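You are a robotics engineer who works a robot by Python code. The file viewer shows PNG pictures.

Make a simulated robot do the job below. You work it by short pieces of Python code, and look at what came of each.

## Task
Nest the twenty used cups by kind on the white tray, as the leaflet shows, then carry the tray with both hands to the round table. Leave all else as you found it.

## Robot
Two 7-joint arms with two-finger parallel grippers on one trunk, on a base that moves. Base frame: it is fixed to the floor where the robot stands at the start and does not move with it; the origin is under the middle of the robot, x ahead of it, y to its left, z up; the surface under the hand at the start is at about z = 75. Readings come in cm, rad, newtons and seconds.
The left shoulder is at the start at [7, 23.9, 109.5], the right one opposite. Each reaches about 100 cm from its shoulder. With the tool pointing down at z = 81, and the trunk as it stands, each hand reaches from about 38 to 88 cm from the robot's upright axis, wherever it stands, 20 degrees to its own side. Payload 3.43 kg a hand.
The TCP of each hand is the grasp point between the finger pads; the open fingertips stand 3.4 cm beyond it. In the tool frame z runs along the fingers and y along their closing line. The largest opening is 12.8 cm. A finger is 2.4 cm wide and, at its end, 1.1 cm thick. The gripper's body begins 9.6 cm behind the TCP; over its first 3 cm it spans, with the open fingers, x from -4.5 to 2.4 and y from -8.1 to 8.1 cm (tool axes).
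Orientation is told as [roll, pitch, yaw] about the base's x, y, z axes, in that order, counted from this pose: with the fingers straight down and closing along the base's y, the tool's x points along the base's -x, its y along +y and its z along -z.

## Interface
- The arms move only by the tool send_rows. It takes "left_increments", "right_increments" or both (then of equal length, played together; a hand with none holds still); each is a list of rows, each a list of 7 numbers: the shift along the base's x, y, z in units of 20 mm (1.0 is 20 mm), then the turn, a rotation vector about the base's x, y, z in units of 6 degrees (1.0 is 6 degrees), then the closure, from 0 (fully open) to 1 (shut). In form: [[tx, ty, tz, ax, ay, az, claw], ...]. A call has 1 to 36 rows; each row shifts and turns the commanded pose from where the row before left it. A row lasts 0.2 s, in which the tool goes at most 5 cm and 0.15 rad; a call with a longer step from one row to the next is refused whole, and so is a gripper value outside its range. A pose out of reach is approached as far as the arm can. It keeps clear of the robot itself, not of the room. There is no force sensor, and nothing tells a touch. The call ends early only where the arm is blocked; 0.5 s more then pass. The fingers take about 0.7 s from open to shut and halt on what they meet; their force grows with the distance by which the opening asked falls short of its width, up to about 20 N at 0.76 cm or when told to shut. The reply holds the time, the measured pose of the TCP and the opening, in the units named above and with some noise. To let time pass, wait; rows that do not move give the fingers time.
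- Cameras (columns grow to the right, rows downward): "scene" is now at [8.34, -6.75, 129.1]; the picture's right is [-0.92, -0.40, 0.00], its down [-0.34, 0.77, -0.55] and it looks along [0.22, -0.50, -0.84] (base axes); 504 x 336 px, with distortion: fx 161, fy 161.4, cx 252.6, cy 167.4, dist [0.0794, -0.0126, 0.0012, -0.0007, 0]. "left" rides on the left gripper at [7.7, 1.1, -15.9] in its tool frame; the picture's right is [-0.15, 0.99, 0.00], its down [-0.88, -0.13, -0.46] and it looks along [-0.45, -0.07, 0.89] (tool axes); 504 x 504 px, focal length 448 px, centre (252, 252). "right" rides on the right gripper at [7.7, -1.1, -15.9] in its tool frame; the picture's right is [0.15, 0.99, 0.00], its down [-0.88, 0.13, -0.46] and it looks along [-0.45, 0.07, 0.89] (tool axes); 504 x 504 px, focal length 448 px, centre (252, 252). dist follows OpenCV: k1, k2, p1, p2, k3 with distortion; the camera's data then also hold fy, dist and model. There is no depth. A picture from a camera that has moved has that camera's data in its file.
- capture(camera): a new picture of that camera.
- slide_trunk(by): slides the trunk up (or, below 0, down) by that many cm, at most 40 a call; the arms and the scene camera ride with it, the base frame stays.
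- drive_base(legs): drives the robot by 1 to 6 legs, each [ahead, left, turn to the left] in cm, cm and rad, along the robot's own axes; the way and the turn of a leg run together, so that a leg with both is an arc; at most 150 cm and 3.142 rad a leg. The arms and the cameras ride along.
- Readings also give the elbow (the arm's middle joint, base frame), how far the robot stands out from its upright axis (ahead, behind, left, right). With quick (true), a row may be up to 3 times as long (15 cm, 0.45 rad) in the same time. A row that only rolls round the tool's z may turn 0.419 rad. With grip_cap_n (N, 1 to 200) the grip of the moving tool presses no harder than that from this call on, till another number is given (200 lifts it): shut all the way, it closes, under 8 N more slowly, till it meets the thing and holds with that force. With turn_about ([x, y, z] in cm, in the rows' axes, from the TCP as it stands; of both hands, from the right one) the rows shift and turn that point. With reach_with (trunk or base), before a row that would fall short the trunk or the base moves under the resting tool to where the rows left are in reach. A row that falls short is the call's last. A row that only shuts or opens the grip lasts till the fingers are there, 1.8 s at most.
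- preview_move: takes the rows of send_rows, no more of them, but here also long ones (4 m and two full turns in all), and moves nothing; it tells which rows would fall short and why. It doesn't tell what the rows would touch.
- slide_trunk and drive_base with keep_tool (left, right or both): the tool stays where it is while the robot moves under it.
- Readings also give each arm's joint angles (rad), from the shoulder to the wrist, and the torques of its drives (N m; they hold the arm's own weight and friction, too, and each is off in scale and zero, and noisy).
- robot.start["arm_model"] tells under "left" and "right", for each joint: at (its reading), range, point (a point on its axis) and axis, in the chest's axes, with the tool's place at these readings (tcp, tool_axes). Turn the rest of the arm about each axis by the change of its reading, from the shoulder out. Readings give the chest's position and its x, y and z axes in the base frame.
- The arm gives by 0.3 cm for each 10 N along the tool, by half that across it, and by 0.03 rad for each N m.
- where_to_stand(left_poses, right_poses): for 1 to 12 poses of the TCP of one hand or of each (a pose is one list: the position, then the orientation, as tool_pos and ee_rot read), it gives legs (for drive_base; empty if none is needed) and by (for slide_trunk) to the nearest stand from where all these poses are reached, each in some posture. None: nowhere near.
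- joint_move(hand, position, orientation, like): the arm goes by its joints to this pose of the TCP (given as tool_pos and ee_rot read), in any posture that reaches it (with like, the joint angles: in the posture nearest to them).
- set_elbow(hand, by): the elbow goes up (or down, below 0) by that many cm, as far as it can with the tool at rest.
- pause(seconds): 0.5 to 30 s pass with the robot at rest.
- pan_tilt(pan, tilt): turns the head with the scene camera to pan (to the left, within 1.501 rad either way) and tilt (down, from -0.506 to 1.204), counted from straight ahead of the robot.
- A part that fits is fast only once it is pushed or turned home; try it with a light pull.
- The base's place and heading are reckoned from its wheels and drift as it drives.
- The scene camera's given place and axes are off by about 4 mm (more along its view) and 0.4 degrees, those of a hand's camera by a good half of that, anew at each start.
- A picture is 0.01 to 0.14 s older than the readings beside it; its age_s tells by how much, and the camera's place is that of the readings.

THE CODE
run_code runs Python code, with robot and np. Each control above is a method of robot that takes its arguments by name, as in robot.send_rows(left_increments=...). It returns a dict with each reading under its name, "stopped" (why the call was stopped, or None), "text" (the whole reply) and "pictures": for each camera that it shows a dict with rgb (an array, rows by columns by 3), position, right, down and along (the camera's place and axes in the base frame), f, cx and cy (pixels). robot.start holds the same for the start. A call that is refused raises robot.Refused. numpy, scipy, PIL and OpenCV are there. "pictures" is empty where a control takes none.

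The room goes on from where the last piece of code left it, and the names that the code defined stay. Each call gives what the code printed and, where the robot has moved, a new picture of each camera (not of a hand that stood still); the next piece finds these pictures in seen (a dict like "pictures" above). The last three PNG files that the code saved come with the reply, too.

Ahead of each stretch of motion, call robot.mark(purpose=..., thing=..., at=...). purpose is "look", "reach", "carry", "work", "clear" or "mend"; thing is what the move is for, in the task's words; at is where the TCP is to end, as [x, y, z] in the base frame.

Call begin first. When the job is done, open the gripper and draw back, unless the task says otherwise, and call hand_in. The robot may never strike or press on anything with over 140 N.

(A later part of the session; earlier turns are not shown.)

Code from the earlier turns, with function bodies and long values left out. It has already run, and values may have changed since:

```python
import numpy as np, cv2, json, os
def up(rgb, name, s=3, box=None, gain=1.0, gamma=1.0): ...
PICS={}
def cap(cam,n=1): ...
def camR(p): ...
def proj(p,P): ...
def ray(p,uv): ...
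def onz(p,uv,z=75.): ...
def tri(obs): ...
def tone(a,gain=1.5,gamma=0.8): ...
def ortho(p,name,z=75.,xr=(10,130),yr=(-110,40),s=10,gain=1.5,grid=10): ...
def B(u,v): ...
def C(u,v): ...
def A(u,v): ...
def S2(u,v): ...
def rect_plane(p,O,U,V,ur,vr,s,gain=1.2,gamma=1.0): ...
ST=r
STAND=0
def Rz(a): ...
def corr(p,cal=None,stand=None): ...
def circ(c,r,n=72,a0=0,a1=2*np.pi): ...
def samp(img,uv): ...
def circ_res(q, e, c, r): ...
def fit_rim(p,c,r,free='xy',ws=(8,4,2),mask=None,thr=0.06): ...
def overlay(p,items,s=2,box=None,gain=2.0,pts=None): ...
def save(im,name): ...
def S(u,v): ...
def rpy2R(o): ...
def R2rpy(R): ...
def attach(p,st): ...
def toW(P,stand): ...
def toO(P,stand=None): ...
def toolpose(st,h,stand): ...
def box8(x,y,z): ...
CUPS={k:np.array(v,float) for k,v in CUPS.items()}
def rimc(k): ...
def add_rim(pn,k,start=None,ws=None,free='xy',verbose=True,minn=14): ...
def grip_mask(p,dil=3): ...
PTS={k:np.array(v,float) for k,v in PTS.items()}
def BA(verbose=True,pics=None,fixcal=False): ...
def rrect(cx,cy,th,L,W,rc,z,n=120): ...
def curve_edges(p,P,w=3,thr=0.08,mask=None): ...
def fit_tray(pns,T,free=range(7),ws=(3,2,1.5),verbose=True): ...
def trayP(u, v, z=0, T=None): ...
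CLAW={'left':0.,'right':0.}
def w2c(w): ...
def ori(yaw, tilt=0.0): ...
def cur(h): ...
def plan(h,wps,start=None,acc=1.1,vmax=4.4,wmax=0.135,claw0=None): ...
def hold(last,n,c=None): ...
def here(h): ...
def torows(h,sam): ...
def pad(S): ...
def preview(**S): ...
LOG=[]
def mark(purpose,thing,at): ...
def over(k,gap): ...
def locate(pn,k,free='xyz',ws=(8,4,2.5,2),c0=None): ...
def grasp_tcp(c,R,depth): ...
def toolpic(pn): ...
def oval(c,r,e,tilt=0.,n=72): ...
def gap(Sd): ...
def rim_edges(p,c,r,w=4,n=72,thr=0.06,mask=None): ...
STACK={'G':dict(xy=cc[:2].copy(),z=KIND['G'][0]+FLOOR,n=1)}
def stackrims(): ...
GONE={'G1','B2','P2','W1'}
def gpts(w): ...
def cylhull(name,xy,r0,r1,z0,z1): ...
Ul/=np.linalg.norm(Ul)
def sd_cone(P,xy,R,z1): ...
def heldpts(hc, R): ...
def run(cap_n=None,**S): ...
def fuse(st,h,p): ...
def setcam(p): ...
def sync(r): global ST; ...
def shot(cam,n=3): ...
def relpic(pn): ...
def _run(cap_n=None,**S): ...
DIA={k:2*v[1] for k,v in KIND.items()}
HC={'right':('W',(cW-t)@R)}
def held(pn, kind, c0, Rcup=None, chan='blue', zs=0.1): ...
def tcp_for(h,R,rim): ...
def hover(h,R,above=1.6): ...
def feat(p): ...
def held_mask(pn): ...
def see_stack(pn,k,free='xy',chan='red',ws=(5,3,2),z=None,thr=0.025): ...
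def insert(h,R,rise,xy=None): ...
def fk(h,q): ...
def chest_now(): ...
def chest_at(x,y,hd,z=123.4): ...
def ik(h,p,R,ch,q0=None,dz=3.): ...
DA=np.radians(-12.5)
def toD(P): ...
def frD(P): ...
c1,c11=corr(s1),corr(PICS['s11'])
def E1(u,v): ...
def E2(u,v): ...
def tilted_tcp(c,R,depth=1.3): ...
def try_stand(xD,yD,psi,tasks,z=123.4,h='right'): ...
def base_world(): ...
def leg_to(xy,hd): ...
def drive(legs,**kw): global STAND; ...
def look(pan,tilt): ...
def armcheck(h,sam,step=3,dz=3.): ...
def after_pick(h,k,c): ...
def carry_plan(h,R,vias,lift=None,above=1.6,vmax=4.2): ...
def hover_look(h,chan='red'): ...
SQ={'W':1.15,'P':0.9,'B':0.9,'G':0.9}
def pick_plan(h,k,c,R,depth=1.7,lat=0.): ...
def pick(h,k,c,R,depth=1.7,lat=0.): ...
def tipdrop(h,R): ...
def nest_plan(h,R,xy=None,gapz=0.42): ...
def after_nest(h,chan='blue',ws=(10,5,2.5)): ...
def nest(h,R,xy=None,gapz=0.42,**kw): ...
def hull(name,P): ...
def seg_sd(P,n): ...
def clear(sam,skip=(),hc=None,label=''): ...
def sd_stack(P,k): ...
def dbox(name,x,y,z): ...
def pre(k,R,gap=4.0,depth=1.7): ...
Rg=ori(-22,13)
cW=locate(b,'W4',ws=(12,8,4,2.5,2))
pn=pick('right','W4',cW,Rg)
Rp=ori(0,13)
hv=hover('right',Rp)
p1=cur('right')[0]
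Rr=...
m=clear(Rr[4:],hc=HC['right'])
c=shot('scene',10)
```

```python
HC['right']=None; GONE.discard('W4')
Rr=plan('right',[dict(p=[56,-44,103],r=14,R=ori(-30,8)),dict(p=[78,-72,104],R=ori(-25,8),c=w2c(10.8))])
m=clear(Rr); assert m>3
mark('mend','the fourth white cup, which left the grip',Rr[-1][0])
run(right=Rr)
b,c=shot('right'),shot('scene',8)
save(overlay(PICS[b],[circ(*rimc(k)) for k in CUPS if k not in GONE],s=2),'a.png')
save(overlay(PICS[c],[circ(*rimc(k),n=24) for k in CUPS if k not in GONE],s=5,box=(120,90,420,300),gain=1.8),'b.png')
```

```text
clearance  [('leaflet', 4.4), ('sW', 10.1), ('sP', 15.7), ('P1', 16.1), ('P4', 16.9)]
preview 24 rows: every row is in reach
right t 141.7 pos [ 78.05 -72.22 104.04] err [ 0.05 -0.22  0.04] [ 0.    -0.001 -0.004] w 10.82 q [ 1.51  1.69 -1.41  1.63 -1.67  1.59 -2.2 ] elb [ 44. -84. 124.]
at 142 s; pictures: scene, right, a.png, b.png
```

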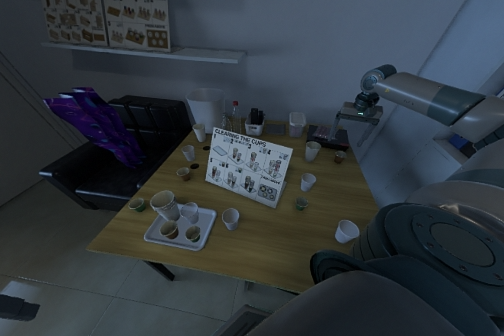

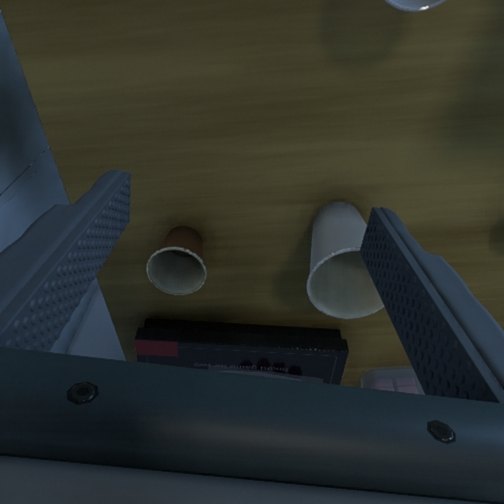

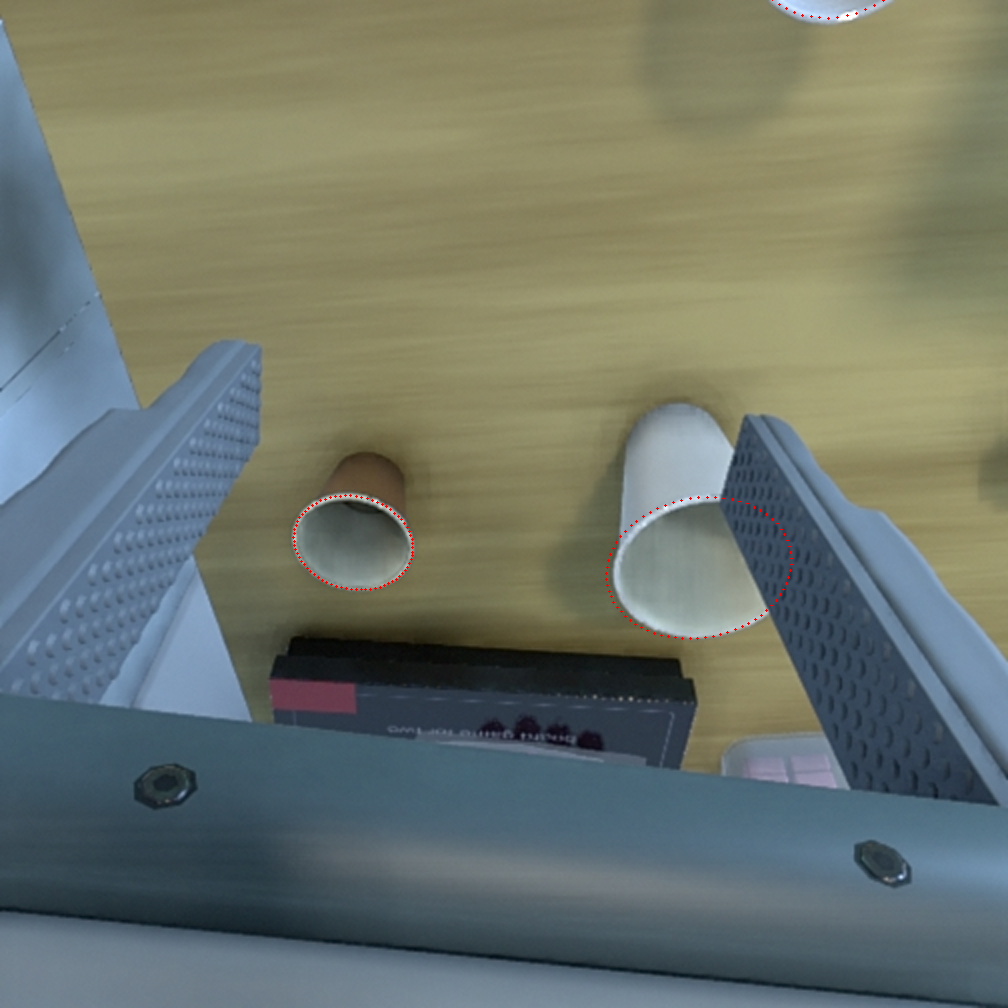

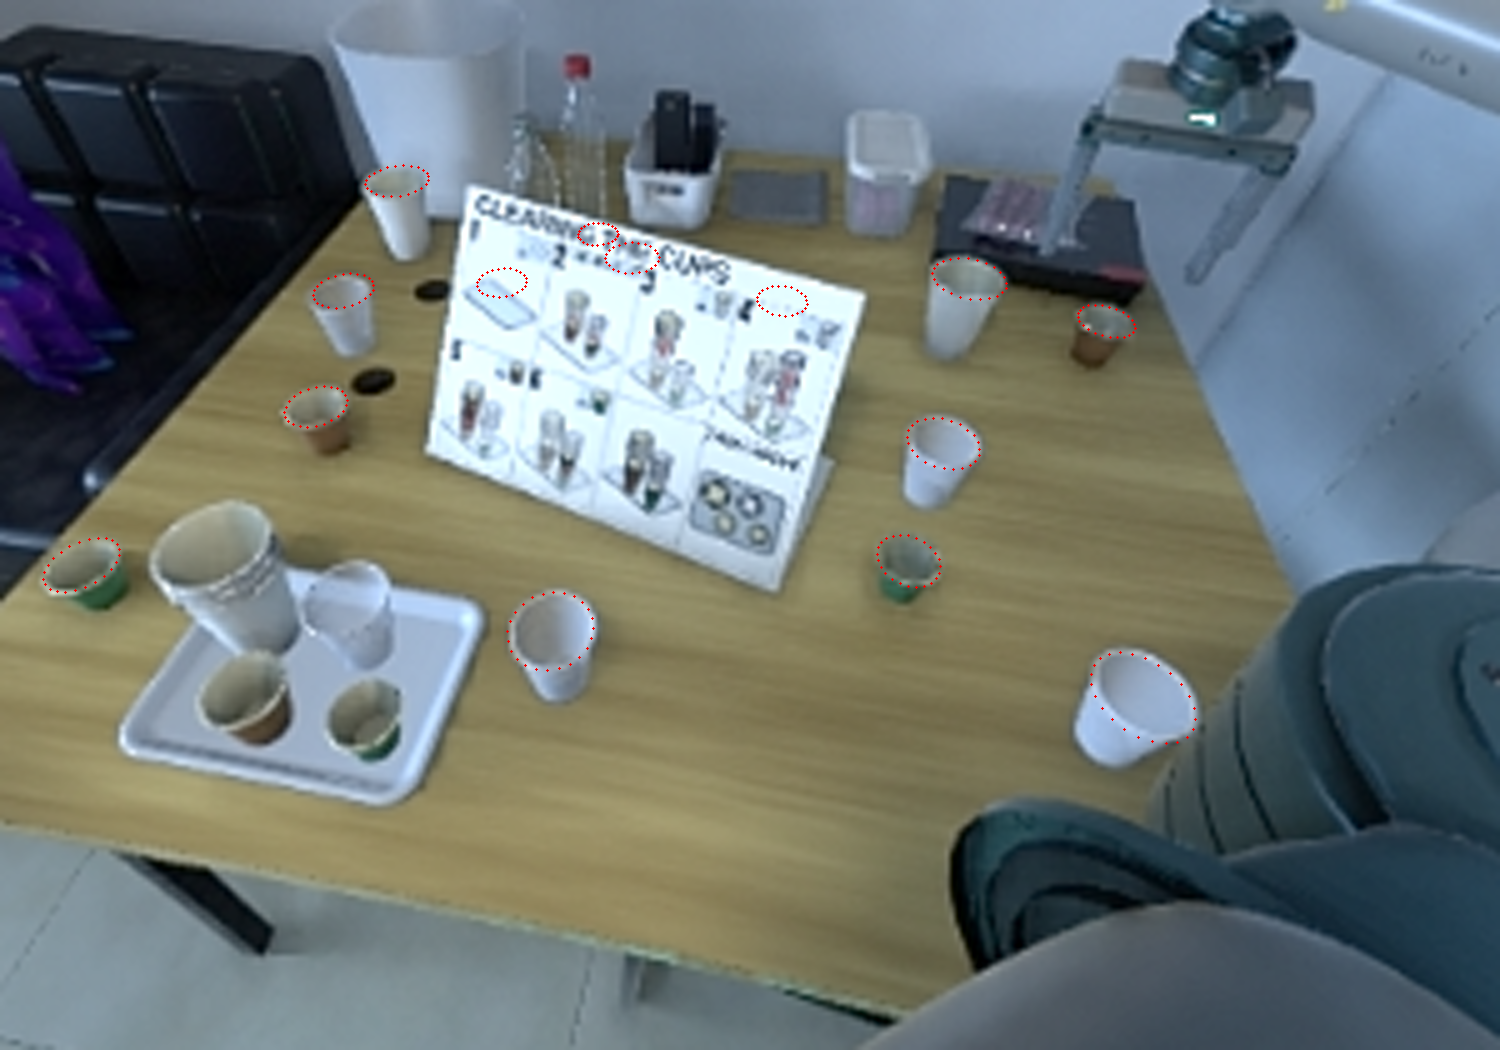

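```python
cW=locate(b,'W4',free='xy'); CUPS['W4']=cW[:2].copy()
Rg=ori(-22,11)
Rr=plan('right',[dict(p=pre('W4',Rg,3)+[-1,0,4],r=4,R=Rg),dict(p=pre('W4',Rg,3),R=Rg,c=w2c(10.8))])
m=clear(Rr); assert m>2
mark('mend','the fourth white cup, gripped anew',Rr[-1][0])
run(right=Rr)
b=shot('right'); cW=locate(b,'W4',ws=(12,8,4,2.5,2)); CUPS['W4']=cW[:2].copy()
SQ={'W':1.8,'P':1.5,'B':1.5,'G':1.5}; CAPN=3
pn=pick('right','W4',cW,Rg,depth=1.9)
p0=cur('right')[0]
Rr=plan('right',[dict(p=p0+[0,0,3.0],v=1.2)]); Rr=Rr+hold(Rr[-1],1)
mark('carry','the fourth white cup to the white stack',Rr[-1][0])
run(right=Rr)
b=shot('right'); held(b,'W',HC['right'][1],Rg.T@ori(-22),zs=1.0)
save(np.hstack([overlay(PICS[n],[],s=2,box=(60,0,440,380)) for n in(pn,b)]),'a.png')
```

```text
locate r37 W4 [ 96.76 -68.37  85.69] d [0.01 0.31 0.  ] 42 0.22
clearance  [('W4', 2.9), ('B3', 11.3), ('desk', 13.3), ('leaflet', 14.0), ('case', 14.0)]
preview 10 rows: every row is in reach
right t 144.3 pos [ 96.51 -68.08  92.03] err [ 0.05  0.17 -0.03] [-0.003  0.     0.005] w 10.82 q [ 1.39  1.2  -1.56  0.84 -1.63  1.25 -2.53] elb [ 59. -70. 121.]
locate r38 W4 [ 96.75 -68.42  85.73] d [-0.01 -0.05  0.04] 61 0.27
clearance pick [('W4', 0.7), ('desk', 8.4), ('B3', 8.9), ('B4', 12.9), ('case', 13.5)]
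preview 9 rows: every row is in reach
right t 148.7 pos [ 96.51 -68.4   87.23] err [ 0.02 -0.08  0.02] [-0.    -0.001  0.004] w 7.57 q [ 1.29  1.17 -1.55  0.77 -1.59  1.16 -2.57] elb [ 59. -69. 119.]
held r39 W [0.05 0.02 1.45 3.97] 50 0.19
from pre-grasp [0.06 0.06 1.51]
preview 5 rows: every row is in reach
right t 150.0 pos [ 96.47 -68.33  90.19] err [-0.03  0.07 -0.04] [0.001 0.001 0.   ] w 7.45 q [ 1.35  1.19 -1.54  0.81 -1.62  1.22 -2.55] elb [ 59. -70. 120.]
held r40 W [0.04 0.02 1.46 3.92] 52 0.16
at 150 s; pictures: scene, right, a.png
```

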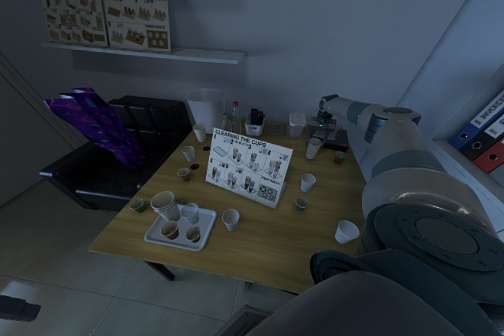

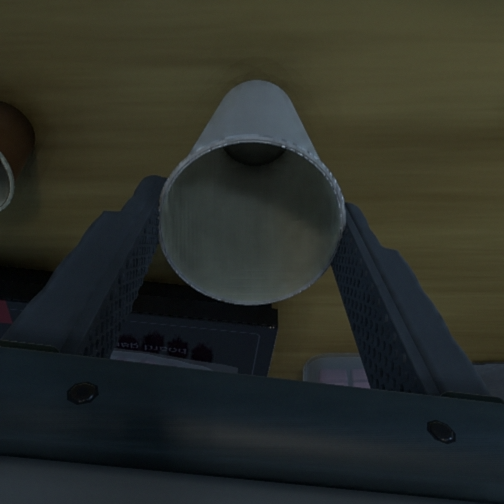

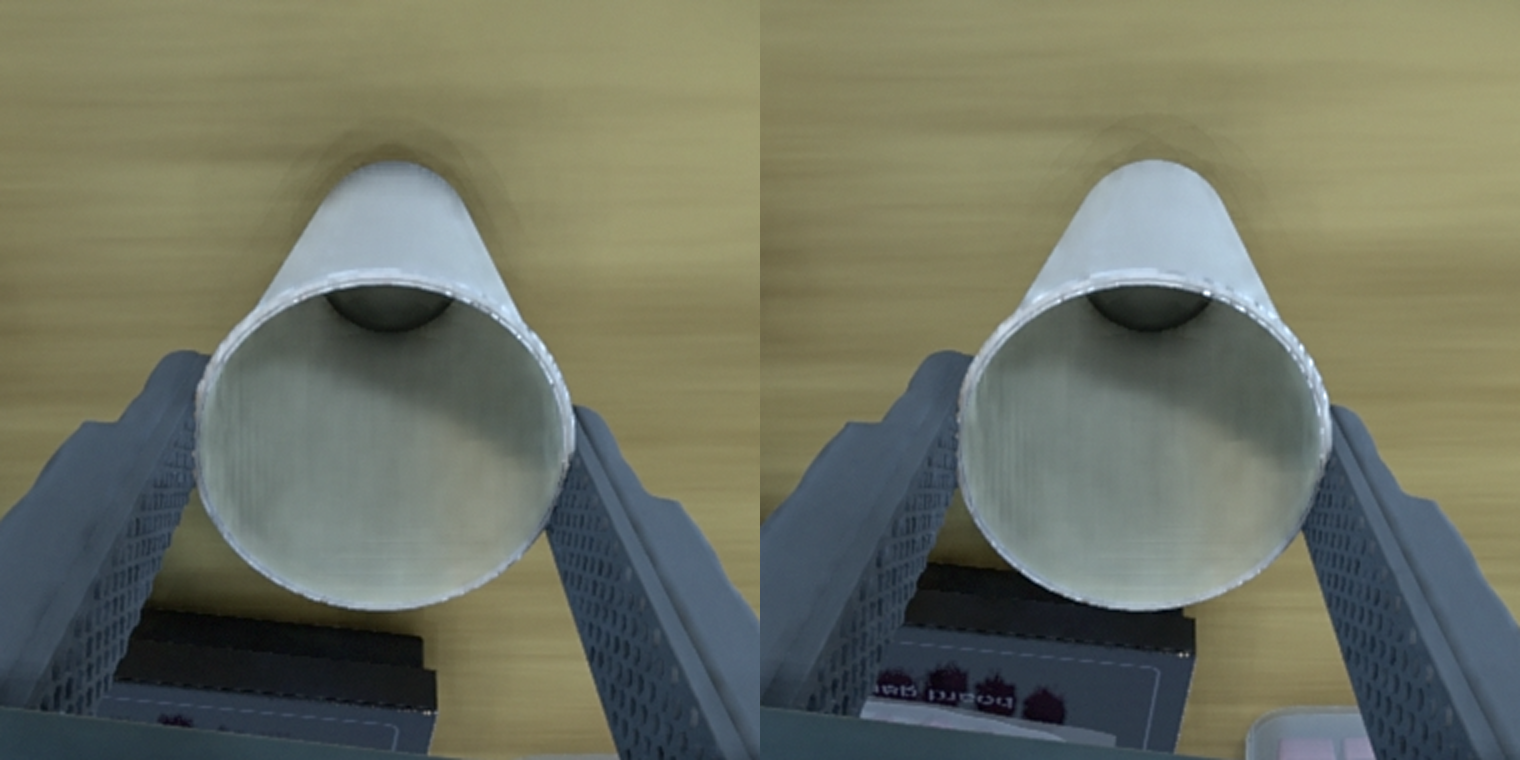

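```python
Rp=ori(0,11)
hv=hover('right',Rp); p1=cur('right')[0]
Rr=plan('right',[dict(p=p1+[0,0,6.5],r=5),dict(p=[68,-63.5,hv[2]],r=12),dict(p=[58.5,-40,hv[2]+0.8],r=12,R=ori(-30,11)),dict(p=hv+[0,0,0.6],r=2),dict(p=hv,R=Rp)],vmax=3.7)
m=clear(Rr[3:],hc=HC['right']); assert m>1
mark('carry','the fourth white cup to the white stack',Rr[-1][0])
run(right=Rr)
b,c2=hover_look('right')
```

```text
clearance  [('sW', 1.4), ('leaflet', 3.5), ('P4', 5.8), ('sP', 7.6), ('P1', 8.1)]
preview 32 rows: every row is in reach
right t 157.7 pos [ 57.34   6.11 102.54] err [-0.08 -0.01  0.02] [ 0.001 -0.003 -0.006] w 7.45 q [ 1.6   0.16 -1.55  1.5  -1.74  1.66 -1.24] elb [ 61. -27. 125.]
stack r41 W [57.64  6.15 88.98] d [-0.02  0.01  0.  ] 32 0.32
at 158 s; pictures: scene, right, a.png
```

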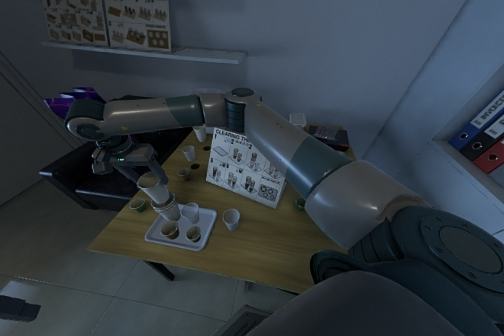

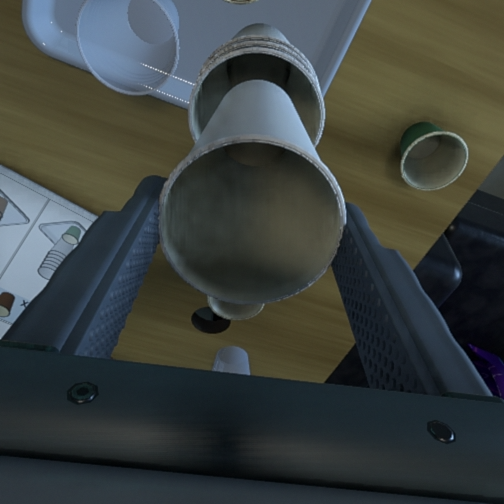

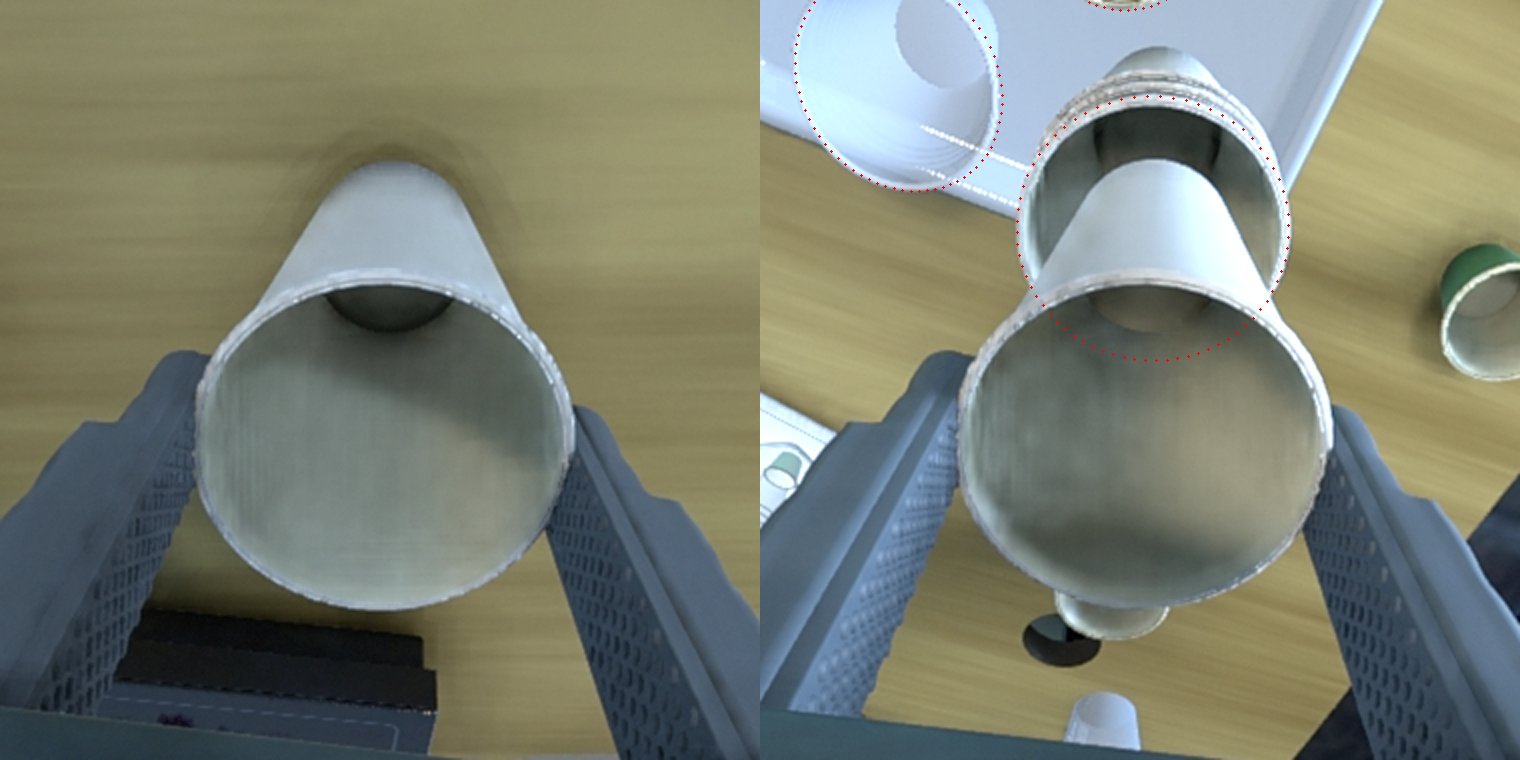

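```python
pn,c2,im=nest('right',Rp,xy=STACK['W']['xy']+[0.05,0.12])
c=shot('scene',6)
save(np.hstack([im,overlay(PICS[c],[],s=10,box=(135,175,211,251),gain=1.8)]),'a.png')
```

```text
clearance nest [('sB', 2.7), ('sP', 3.0), ('desk', 5.8), ('sG', 10.2), ('G2', 12.1)]
preview 10 rows: every row is in reach
right t 159.9 pos [57.54  6.15 92.95] err [ 0.06 -0.08 -0.02] [-0.001 -0.001  0.001] w 9.77 q [ 1.48  0.16 -1.63  1.48 -1.84  1.55 -1.24] elb [ 60. -27. 120.]
stack r42 W [57.71  6.21 91.07] d [0.05 0.07 0.64] 38 0.49
rise 2.09
at 160 s; pictures: scene, right, a.png
```

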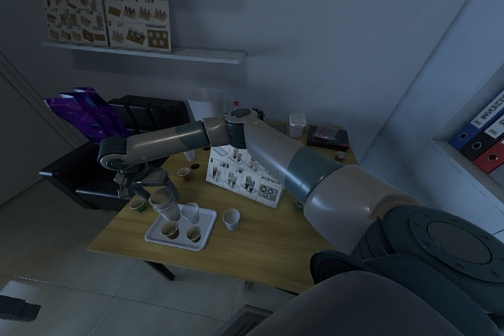

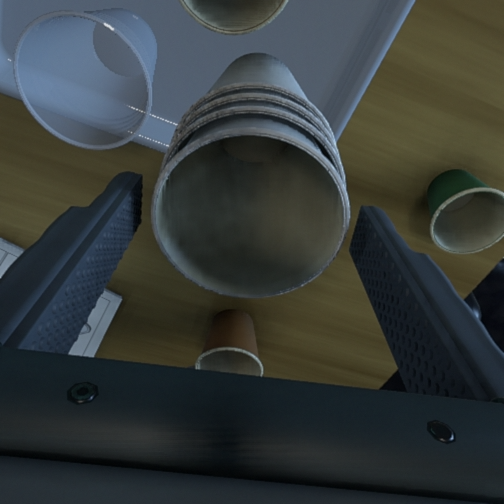

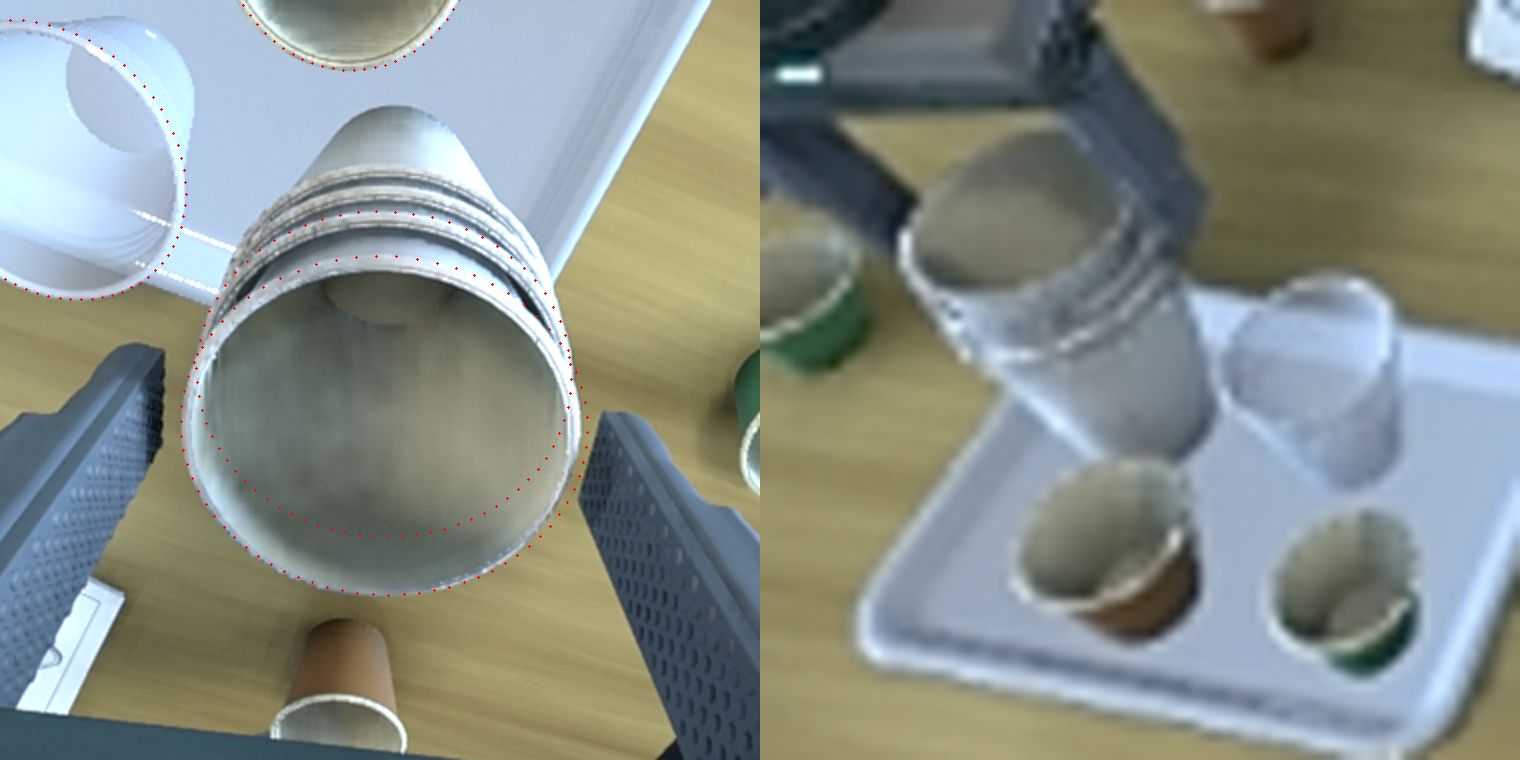

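```python
Vl=PTS['TR']-PTS['BR']; Vl-=Ul*(Vl@Ul); Vl/=np.linalg.norm(Vl)
ims=[rect_plane(corr(PICS[n]),PTS['BL'],Ul,Vl,(0,20),(0,14),38,gain=1.9) for n in('l0','r36')]
save(np.hstack(ims),'a.png')
p=PICS['r42']
save(overlay(p,[circ(np.r_[57.68,6.17,z],4.27,n=90) for z in(86.05,87.5,88.95,91.05)],s=6,box=(135,40,365,220),gain=1.8),'b.png')
```

```text
at 160 s; pictures: a.png, b.png
```

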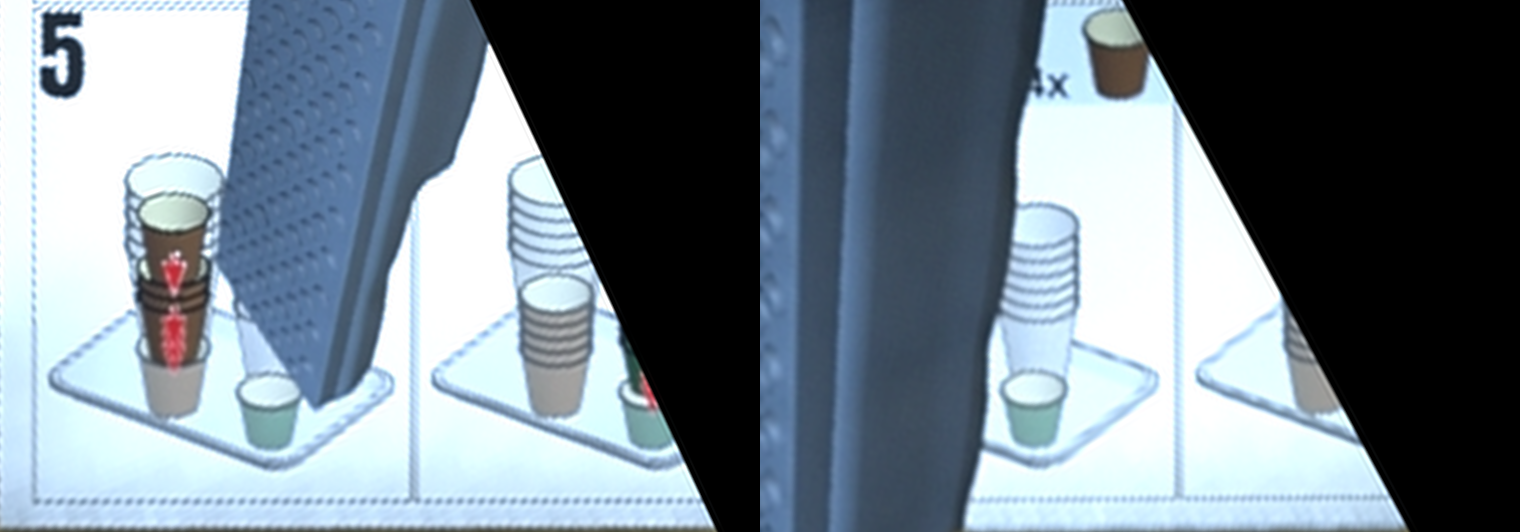

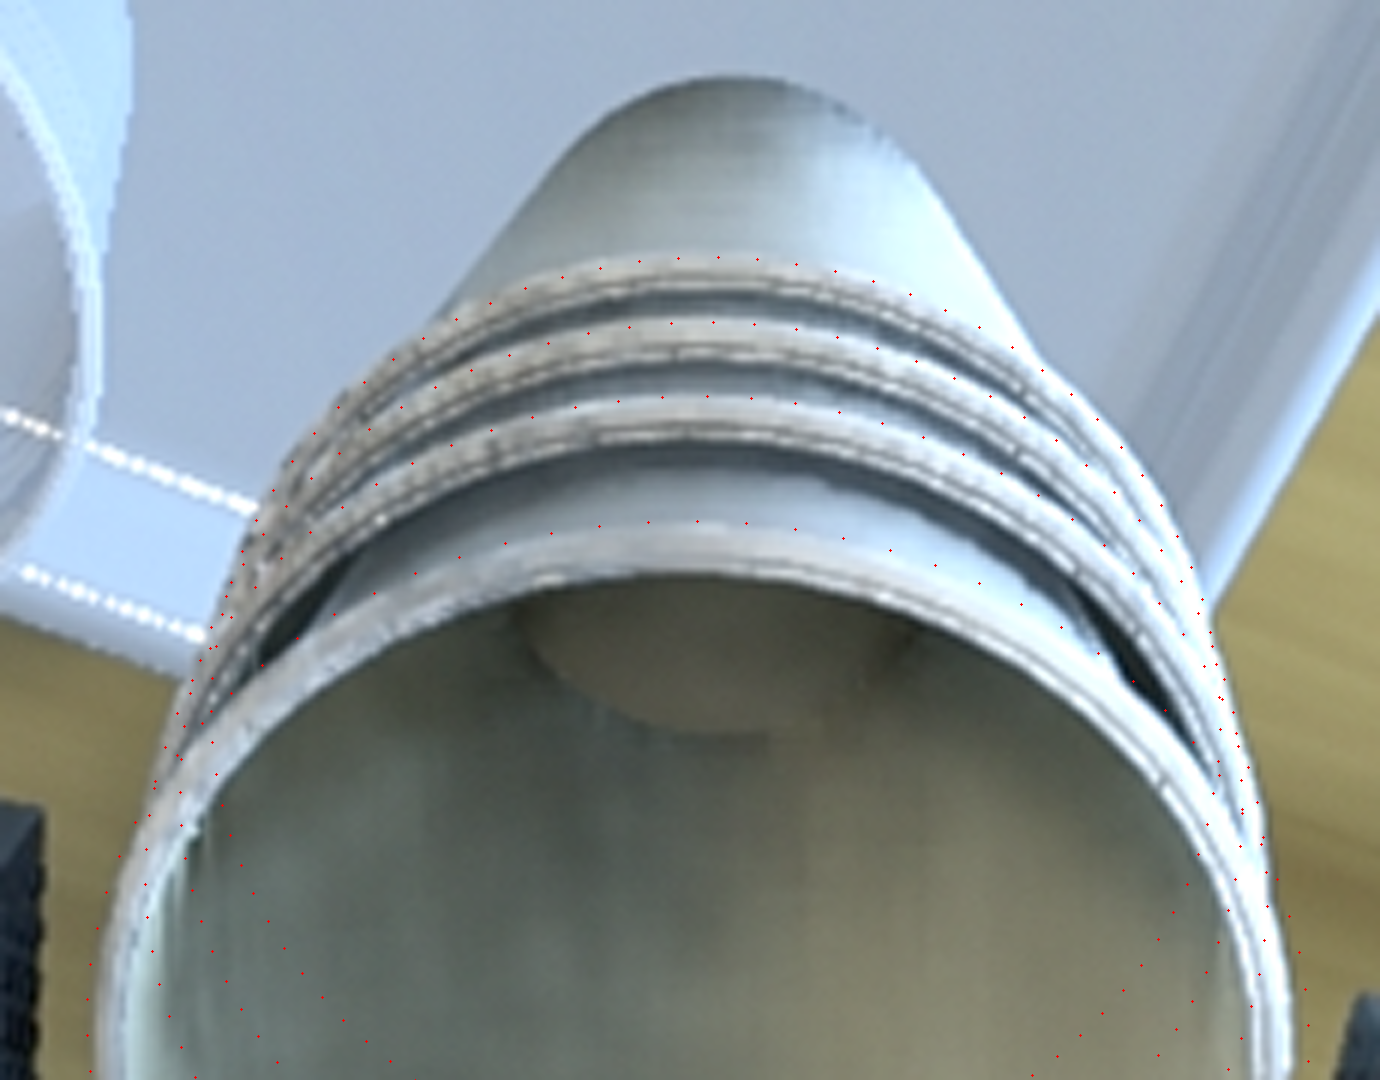

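```python
STACK['W'].update(z=91.0,xy=np.array([57.72,6.18]))
p0=cur('right')[0]
Rr=plan('right',[dict(p=p0+[0,0,7.5],r=5),dict(p=frD([56,-16,102]),R=ori(0))])
m=clear(Rr,skip=('sW',)); assert m>2
mark('clear','the white stack',Rr[-1][0])
run(right=Rr)
mark('look','the way to the left side of the desk',Rr[-1][0])
look(0.45,0.7)
c=shot('scene',10)
up(PICS[c]['rgb'],'a.png',3,gain=2.3,gamma=0.7)
def orthoD(p,name,z=0.,xr=(-60,170),yr=(-60,200),s=5,gain=2.3,grid=20):
    xs=np.arange(xr[1],xr[0],-1/s); ys=np.arange(yr[1],yr[0],-1/s)
    X,Y=np.meshgrid(xs,ys,indexing='ij'); P=np.stack([X,Y,np.full_like(X,z)],-1)@Rz(DA).T; uv=proj(corr(p),P).astype(np.float32)
    im=cv2.remap(tone(p['rgb'],gain,0.7),uv[...,0]-0.5,uv[...,1]-0.5,cv2.INTER_CUBIC)
    for x in range(int(np.ceil(xr[0]/grid))*grid,int(xr[1]),grid):
        r=int((xr[1]-x)*s); cv2.line(im,(0,r),(im.shape[1],r),(255,255,0),1); cv2.putText(im,str(x),(2,r-2),0,0.5,(255,0,0),1)
    for y in range(int(np.ceil(yr[0]/grid))*grid,int(yr[1]),grid):
        c=int((yr[1]-y)*s); cv2.line(im,(c,0),(c,im.shape[0]),(255,255,0),1); cv2.putText(im,str(y),(c+2,14),0,0.5,(255,0,0),1)
    save(im,name)
orthoD(PICS[c],'b.png')
```

```text
clearance  [('sP', 6.3), ('sB', 9.9), ('sG', 12.9), ('G2', 13.7), ('P1', 14.6)]
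preview 14 rows: every row is in reach
right t 163.6 pos [ 51.17 -27.8  102.11] err [-0.04 -0.06  0.11] [0.004 0.001 0.001] w 9.77 q [ 1.55  0.93 -1.46  2.42 -1.52  1.64 -1.09] elb [ 64. -59. 123.]
at 165 s; pictures: scene, right, a.png, b.png
```

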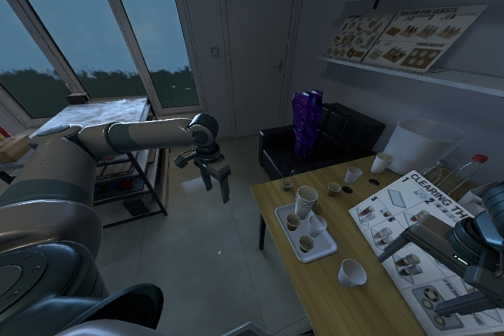

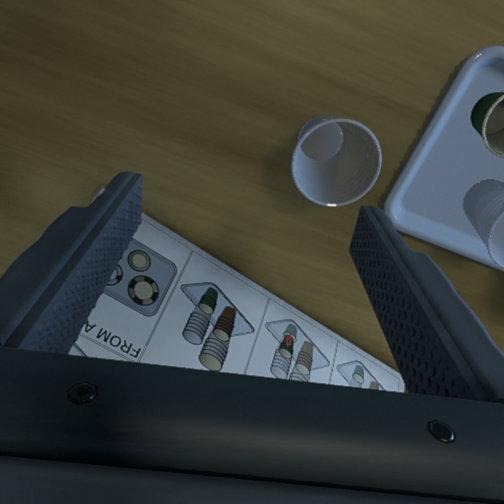

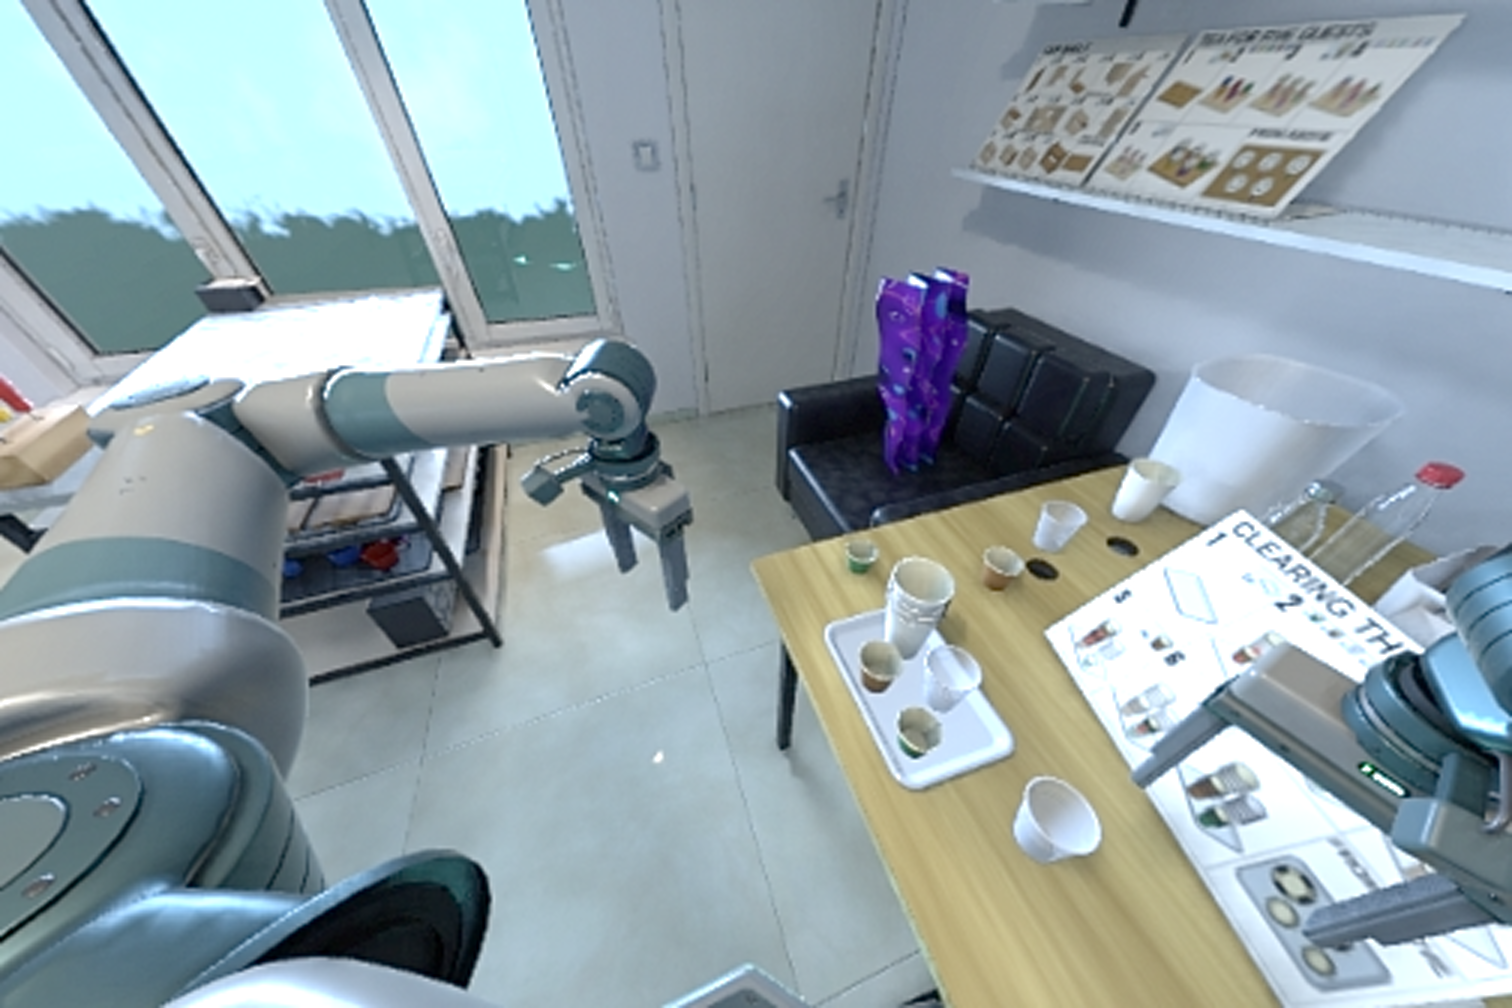

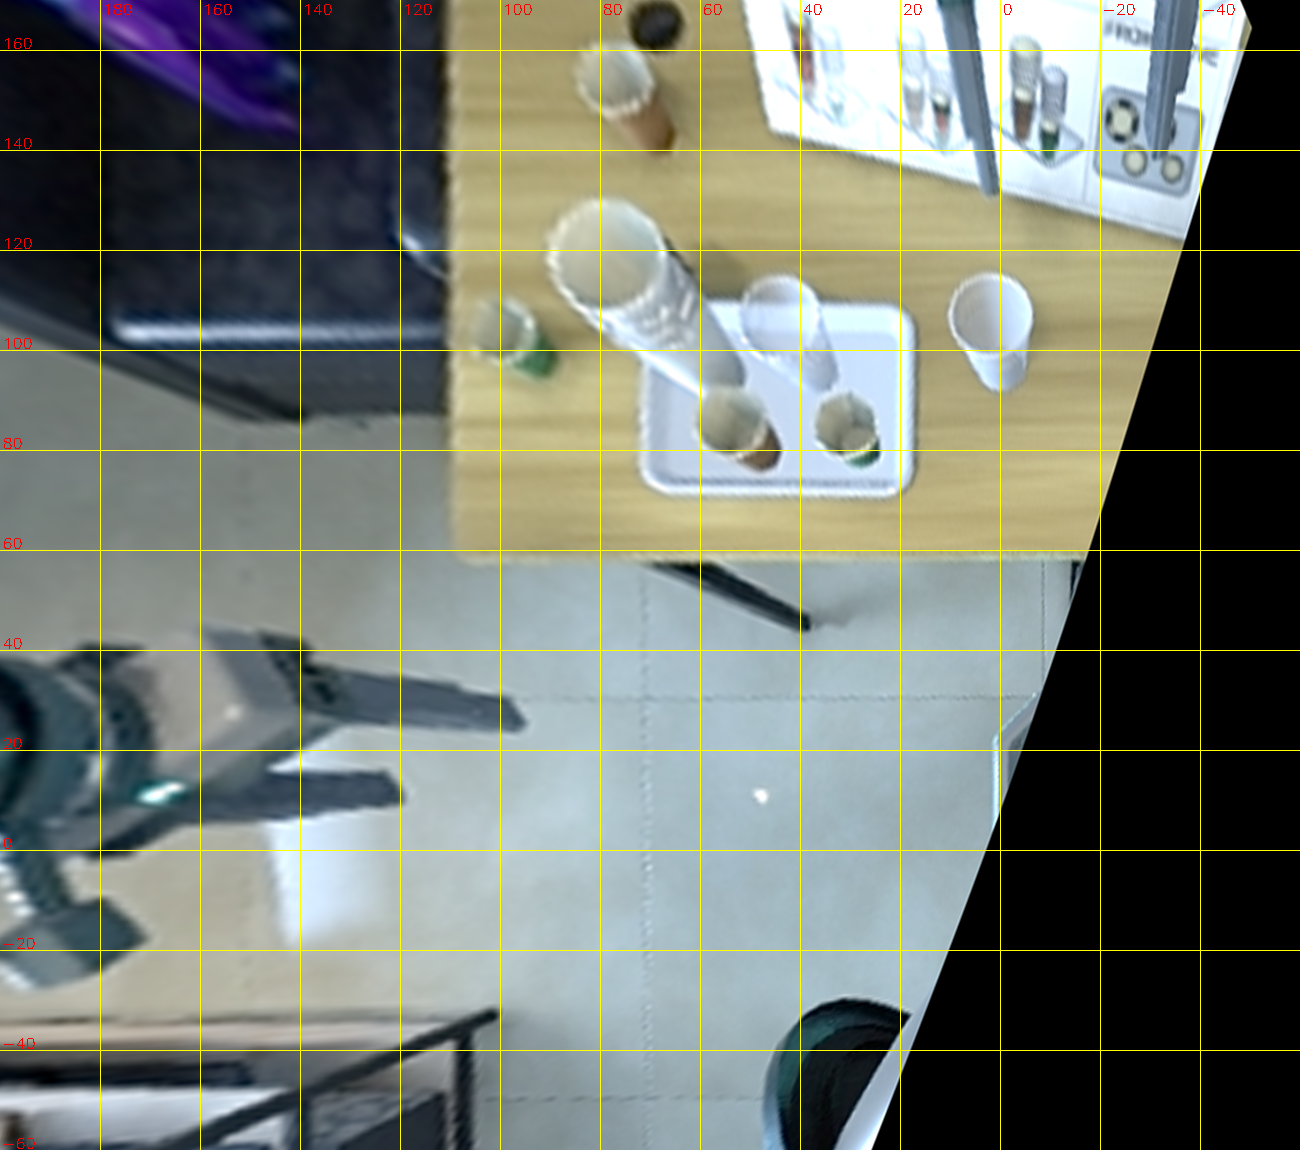

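```python
q=corr(PICS[c])
print('leg foot',[np.round(toD(onz(q,np.array(uv)/3,0)),1) for uv in[(778,748),(789,750)]], [np.round(toD(onz(c1,np.array(uv)/3,0)),1) for uv in[(582,860),(597,862),(600,845)]])
print('armchair',[np.round(toD(onz(q,np.array(uv)/3,0)),1) for uv in[(782,497),(800,525),(812,543)]],[np.round(toD(onz(c1,np.array(uv)/3,0)),1) for uv in[(295,662),(420,662)]])
print('rack',[np.round(toD(onz(q,np.array(uv)/3,0)),1) for uv in[(497,646),(310,685)]])
print('vase top',np.round(toD(tri([(q,np.array([880,280])/3),(c1,np.array([152,253])/3)])[0]),1),np.round(toD(tri([(q,np.array([965,272])/3),(c1,np.array([302,226])/3)])[0]),1))
def legs_through(poses):
    b,h0=base_world(); out=[]; path=[]
    for xD,yD,psi in poses:
        xy=frD([xD,yD]); hd=np.radians(psi)+DA; d=(xy-b)@Rz(h0)[:2,:2]; th=(hd-h0+np.pi)%(2*np.pi)-np.pi
        if abs(th)>1e-4: d=(Rz(-th/2)[:2,:2]@d)*(th/2)/np.sin(th/2)
        out.append([float(d[0]),float(d[1]),float(th)]); p=b.copy()
        for i in range(40):
            p=p+Rz(h0+th*(i+.5)/40)[:2,:2]@d/40; path.append((p.copy(),h0+th*(i+1)/40))
        b,h0=xy,hd
    return out,path
FLOORPTS={'leg':[(x,y) for x in(44.3,48) for y in(37.5,41.2)],'legR':[(44.3,-70.7)],'armchair':[(86.3,y) for y in range(46,143,2)],'chair':[(47-4*t,-15-44*t) for t in np.linspace(0,1,20)],'rack':[(-32,100)]+[(x,103) for x in range(-90,-32,4)],
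 'round':[(-46+35*np.cos(a),-77+35*np.sin(a)) for a in np.linspace(0,6.28,60)]}
def check_drive(path,hcs=None):
    P=np.array([toD(p) for p,h in path])
    print({k:round(float(np.linalg.norm(P[:,None]-np.array(v)[None],axis=2).min()-30.5),1) for k,v in FLOORPTS.items()})
    b,h0=base_world()
    for h in('left','right'):
        t,R=cur(h); e=toW(ST[h+'_elbow'],STAND); sam=[]; el=[]
        for p,hd in path[::2]:
            W=Rz(hd-h0); sam.append((np.r_[p,0]+W@(t-np.r_[b,0]),W@R,CLAW[h])); el.append(toD(np.r_[p,0]+W@(e-np.r_[b,0])))
        clear(sam,hc=HC.get(h),label=h); el=np.array(el)
        print('  elbow z',round(e[2]),'to vases',round(np.linalg.norm(el[:,:2]-[119,105],axis=1).min()),'to bin',round(np.linalg.norm(el[:,:2]-[143,30],axis=1).min()),'min y',round(el[:,1].min()),'to rack',round(np.linalg.norm(el[:,:2]-[-32,100],axis=1).min()))
legs,path=legs_through([(8,39.5,0),(46,78,-90),(52,75,-115)]); print(np.round(legs,2)); check_drive(path)
T=[(k,rimc(k)[0]) for k in('W5','P3','P6','P1','B1','B5','G4','G2','B4')]+[('s'+k,np.r_[s['xy'],s['z']]) for k,s in STACK.items()]
try_stand(52,75,-115,T,h='left')
```

```text
leg foot [array([43.5, 39. ,  0. ]), array([46.2, 37.5,  0. ])] [array([44.5, 41.1,  0. ]), array([44.3, 37.7,  0. ]), array([47.2, 38.1,  0. ])]
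armchair [array([ 85.3, 142.4,   0. ]), array([ 85.8, 122.1,   0. ]), array([ 86.3, 110.4,   0. ])] [array([ 86.9, 137.9,   0. ]), array([ 88.2, 103.8,   0. ])]
rack [array([-33.2, 101.2,   0. ]), array([-83.9, 106.1,   0. ])]
vase top [ 82.7  85.7 110. ] [104.6  84.1 109.4]
[[24.71 65.97 -0.78]
 [-0.39 60.08 -1.57]
 [ 1.64  6.56 -0.44]]
{'leg': 3.5, 'legR': 24.9, 'armchair': 3.8, 'chair': 5.6, 'rack': 30.0, 'round': 9.0}
clearance left [('sW', 6.0), ('leaflet', 14.0), ('B1', 15.9), ('P3', 16.0), ('sP', 17.0)]
  elbow z 120 to vases 35 to bin 39 min y 25 to rack 45
clearance right [('sW', 7.6), ('sP', 15.1), ('P1', 15.5), ('sB', 17.5), ('sG', 18.7)]
  elbow z 123 to vases 139 to bin 101 min y -44 to rack 38
stand 52 75 -115 shoulder D [ 70.9  58.4 123.4]
   W5 az -42 dist 53.9 tilt 0
   P3 az -62 dist 38.0 tilt 0
   P6 az -71 dist 73.4 tilt 5
   P1 az -115 dist 68.9 tilt 0
   B1 az -90 dist 34.5 tilt 0
   B5 az -67 dist 56.7 tilt 0
   G4 az -61 dist 73.5 tilt 5
   G2 az -135 dist 26.6 tilt 0
   B4 az -79 dist 90.3 tilt 55
   sG az -126 dist 58.5 tilt 0
   sB az -130 dist 49.7 tilt 0
   sP az -120 dist 51.8 tilt 0
   sW az -124 dist 43.0 tilt 0
at 165 s; pictures: none, as the robot has not moved
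```

```python
a=cv2.resize(tone(PICS[c]['rgb'][80:170,275:345],3.5,0.7),None,fx=9,fy=9,interpolation=cv2.INTER_CUBIC)
b_=cv2.resize(tone(PICS['s14']['rgb'][95:185,65:163],3.5,0.7),None,fx=9,fy=9,interpolation=cv2.INTER_CUBIC)
save(np.hstack([a,b_]),'a.png'); print(c,[ (n,PICS[n]['stand']) for n in PICS if n[0]=='s'])
```

```text
s24 [('s0', 0), ('s1', 0), ('s2', 0), ('s11', 0), ('s12', 0), ('s13', 0), ('s14', 0), ('s15', 0), ('s16', 1), ('s17', 1), ('s18', 1), ('s19', 1), ('s20', 1), ('s21', 1), ('s22', 1), ('s23', 1), ('s24', 1)]
at 165 s; pictures: a.png
```

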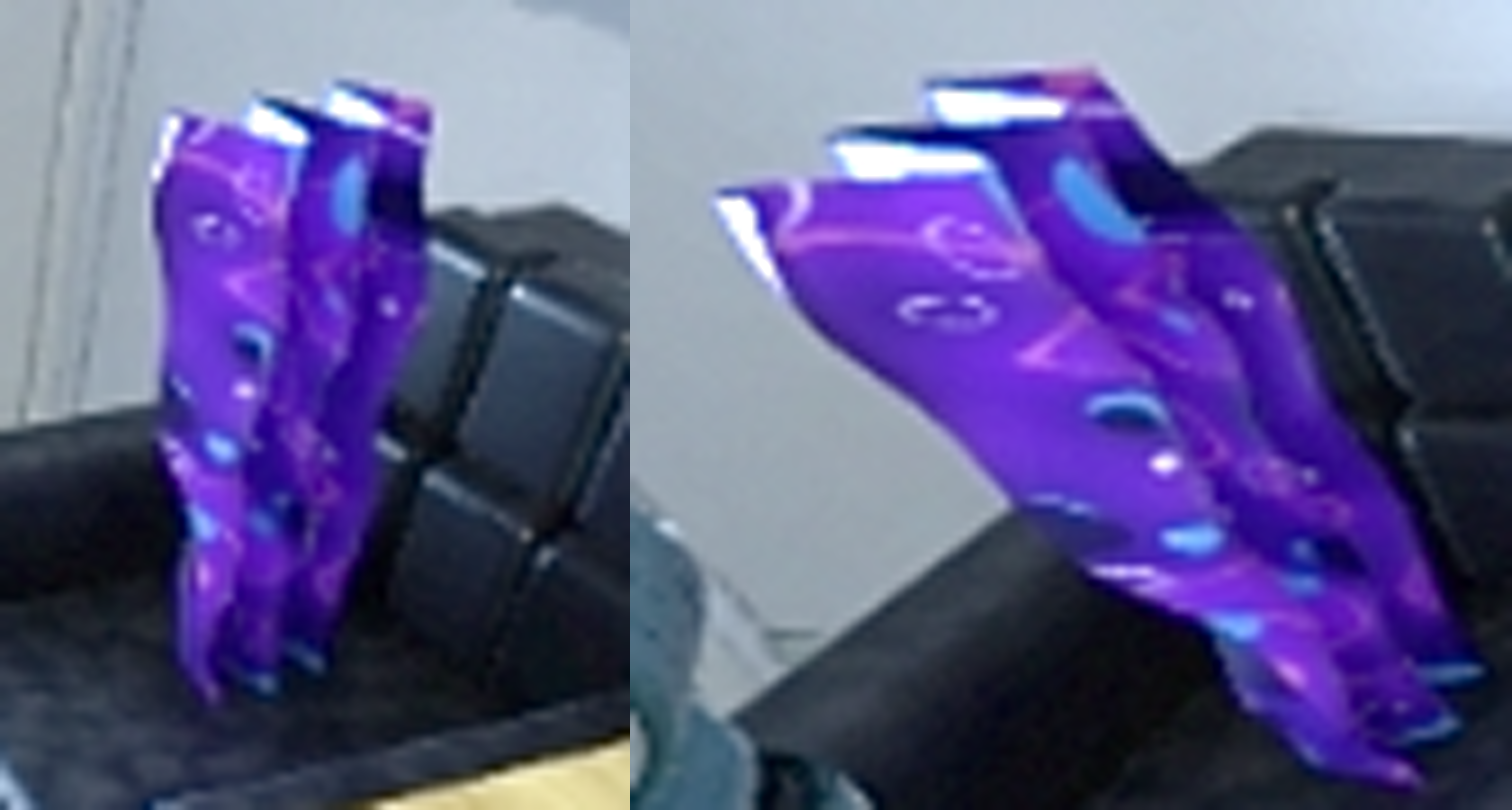

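```python
qa,qb=corr(PICS['s24']),corr(PICS['s14'])
for nm,ua,ub in[('top1 left',(166,114),(718,195)),('top2 left',(250,100),(832,137)),('top3 left',(332,84),(926,82)),('top3 right',(432,104),(1092,68)),('toe1',(215,703),(1420,782)),('toe3',(322,670),(1480,668)),('blue',(347,195),(1098,200))]:
    X,e=tri([(qa,np.array(ua)/9+[275,80]),(qb,(np.array(ub)-[630,0])/9+[65,95])]); print(nm,np.round(toD(X),1),e)
```

```text
top1 left [ 83.6  87.1 110.4] [array([ 0.1, -0.3]), array([0.2, 0.5])]
top2 left [ 92.   88.7 110.1] [array([ 0.1, -0.3]), array([0.2, 0.4])]
top3 left [100.9  90.8 109.8] [array([ 0.1, -0.3]), array([0.2, 0.4])]
top3 right [107.3  86.2 108.8] [array([ 0.1, -0.3]), array([0.1, 0.3])]
toe1 [100.9  86.   50.1] [array([ 0.1, -0.1]), array([0. , 0.2])]
toe3 [118.   90.5  47.7] [array([ 0.3, -0.4]), array([0.1, 0.5])]
blue [ 97.8  81.7 104.5] [array([ 0.2, -0.3]), array([0.1, 0.4])]
at 165 s; pictures: none, as the robot has not moved
```

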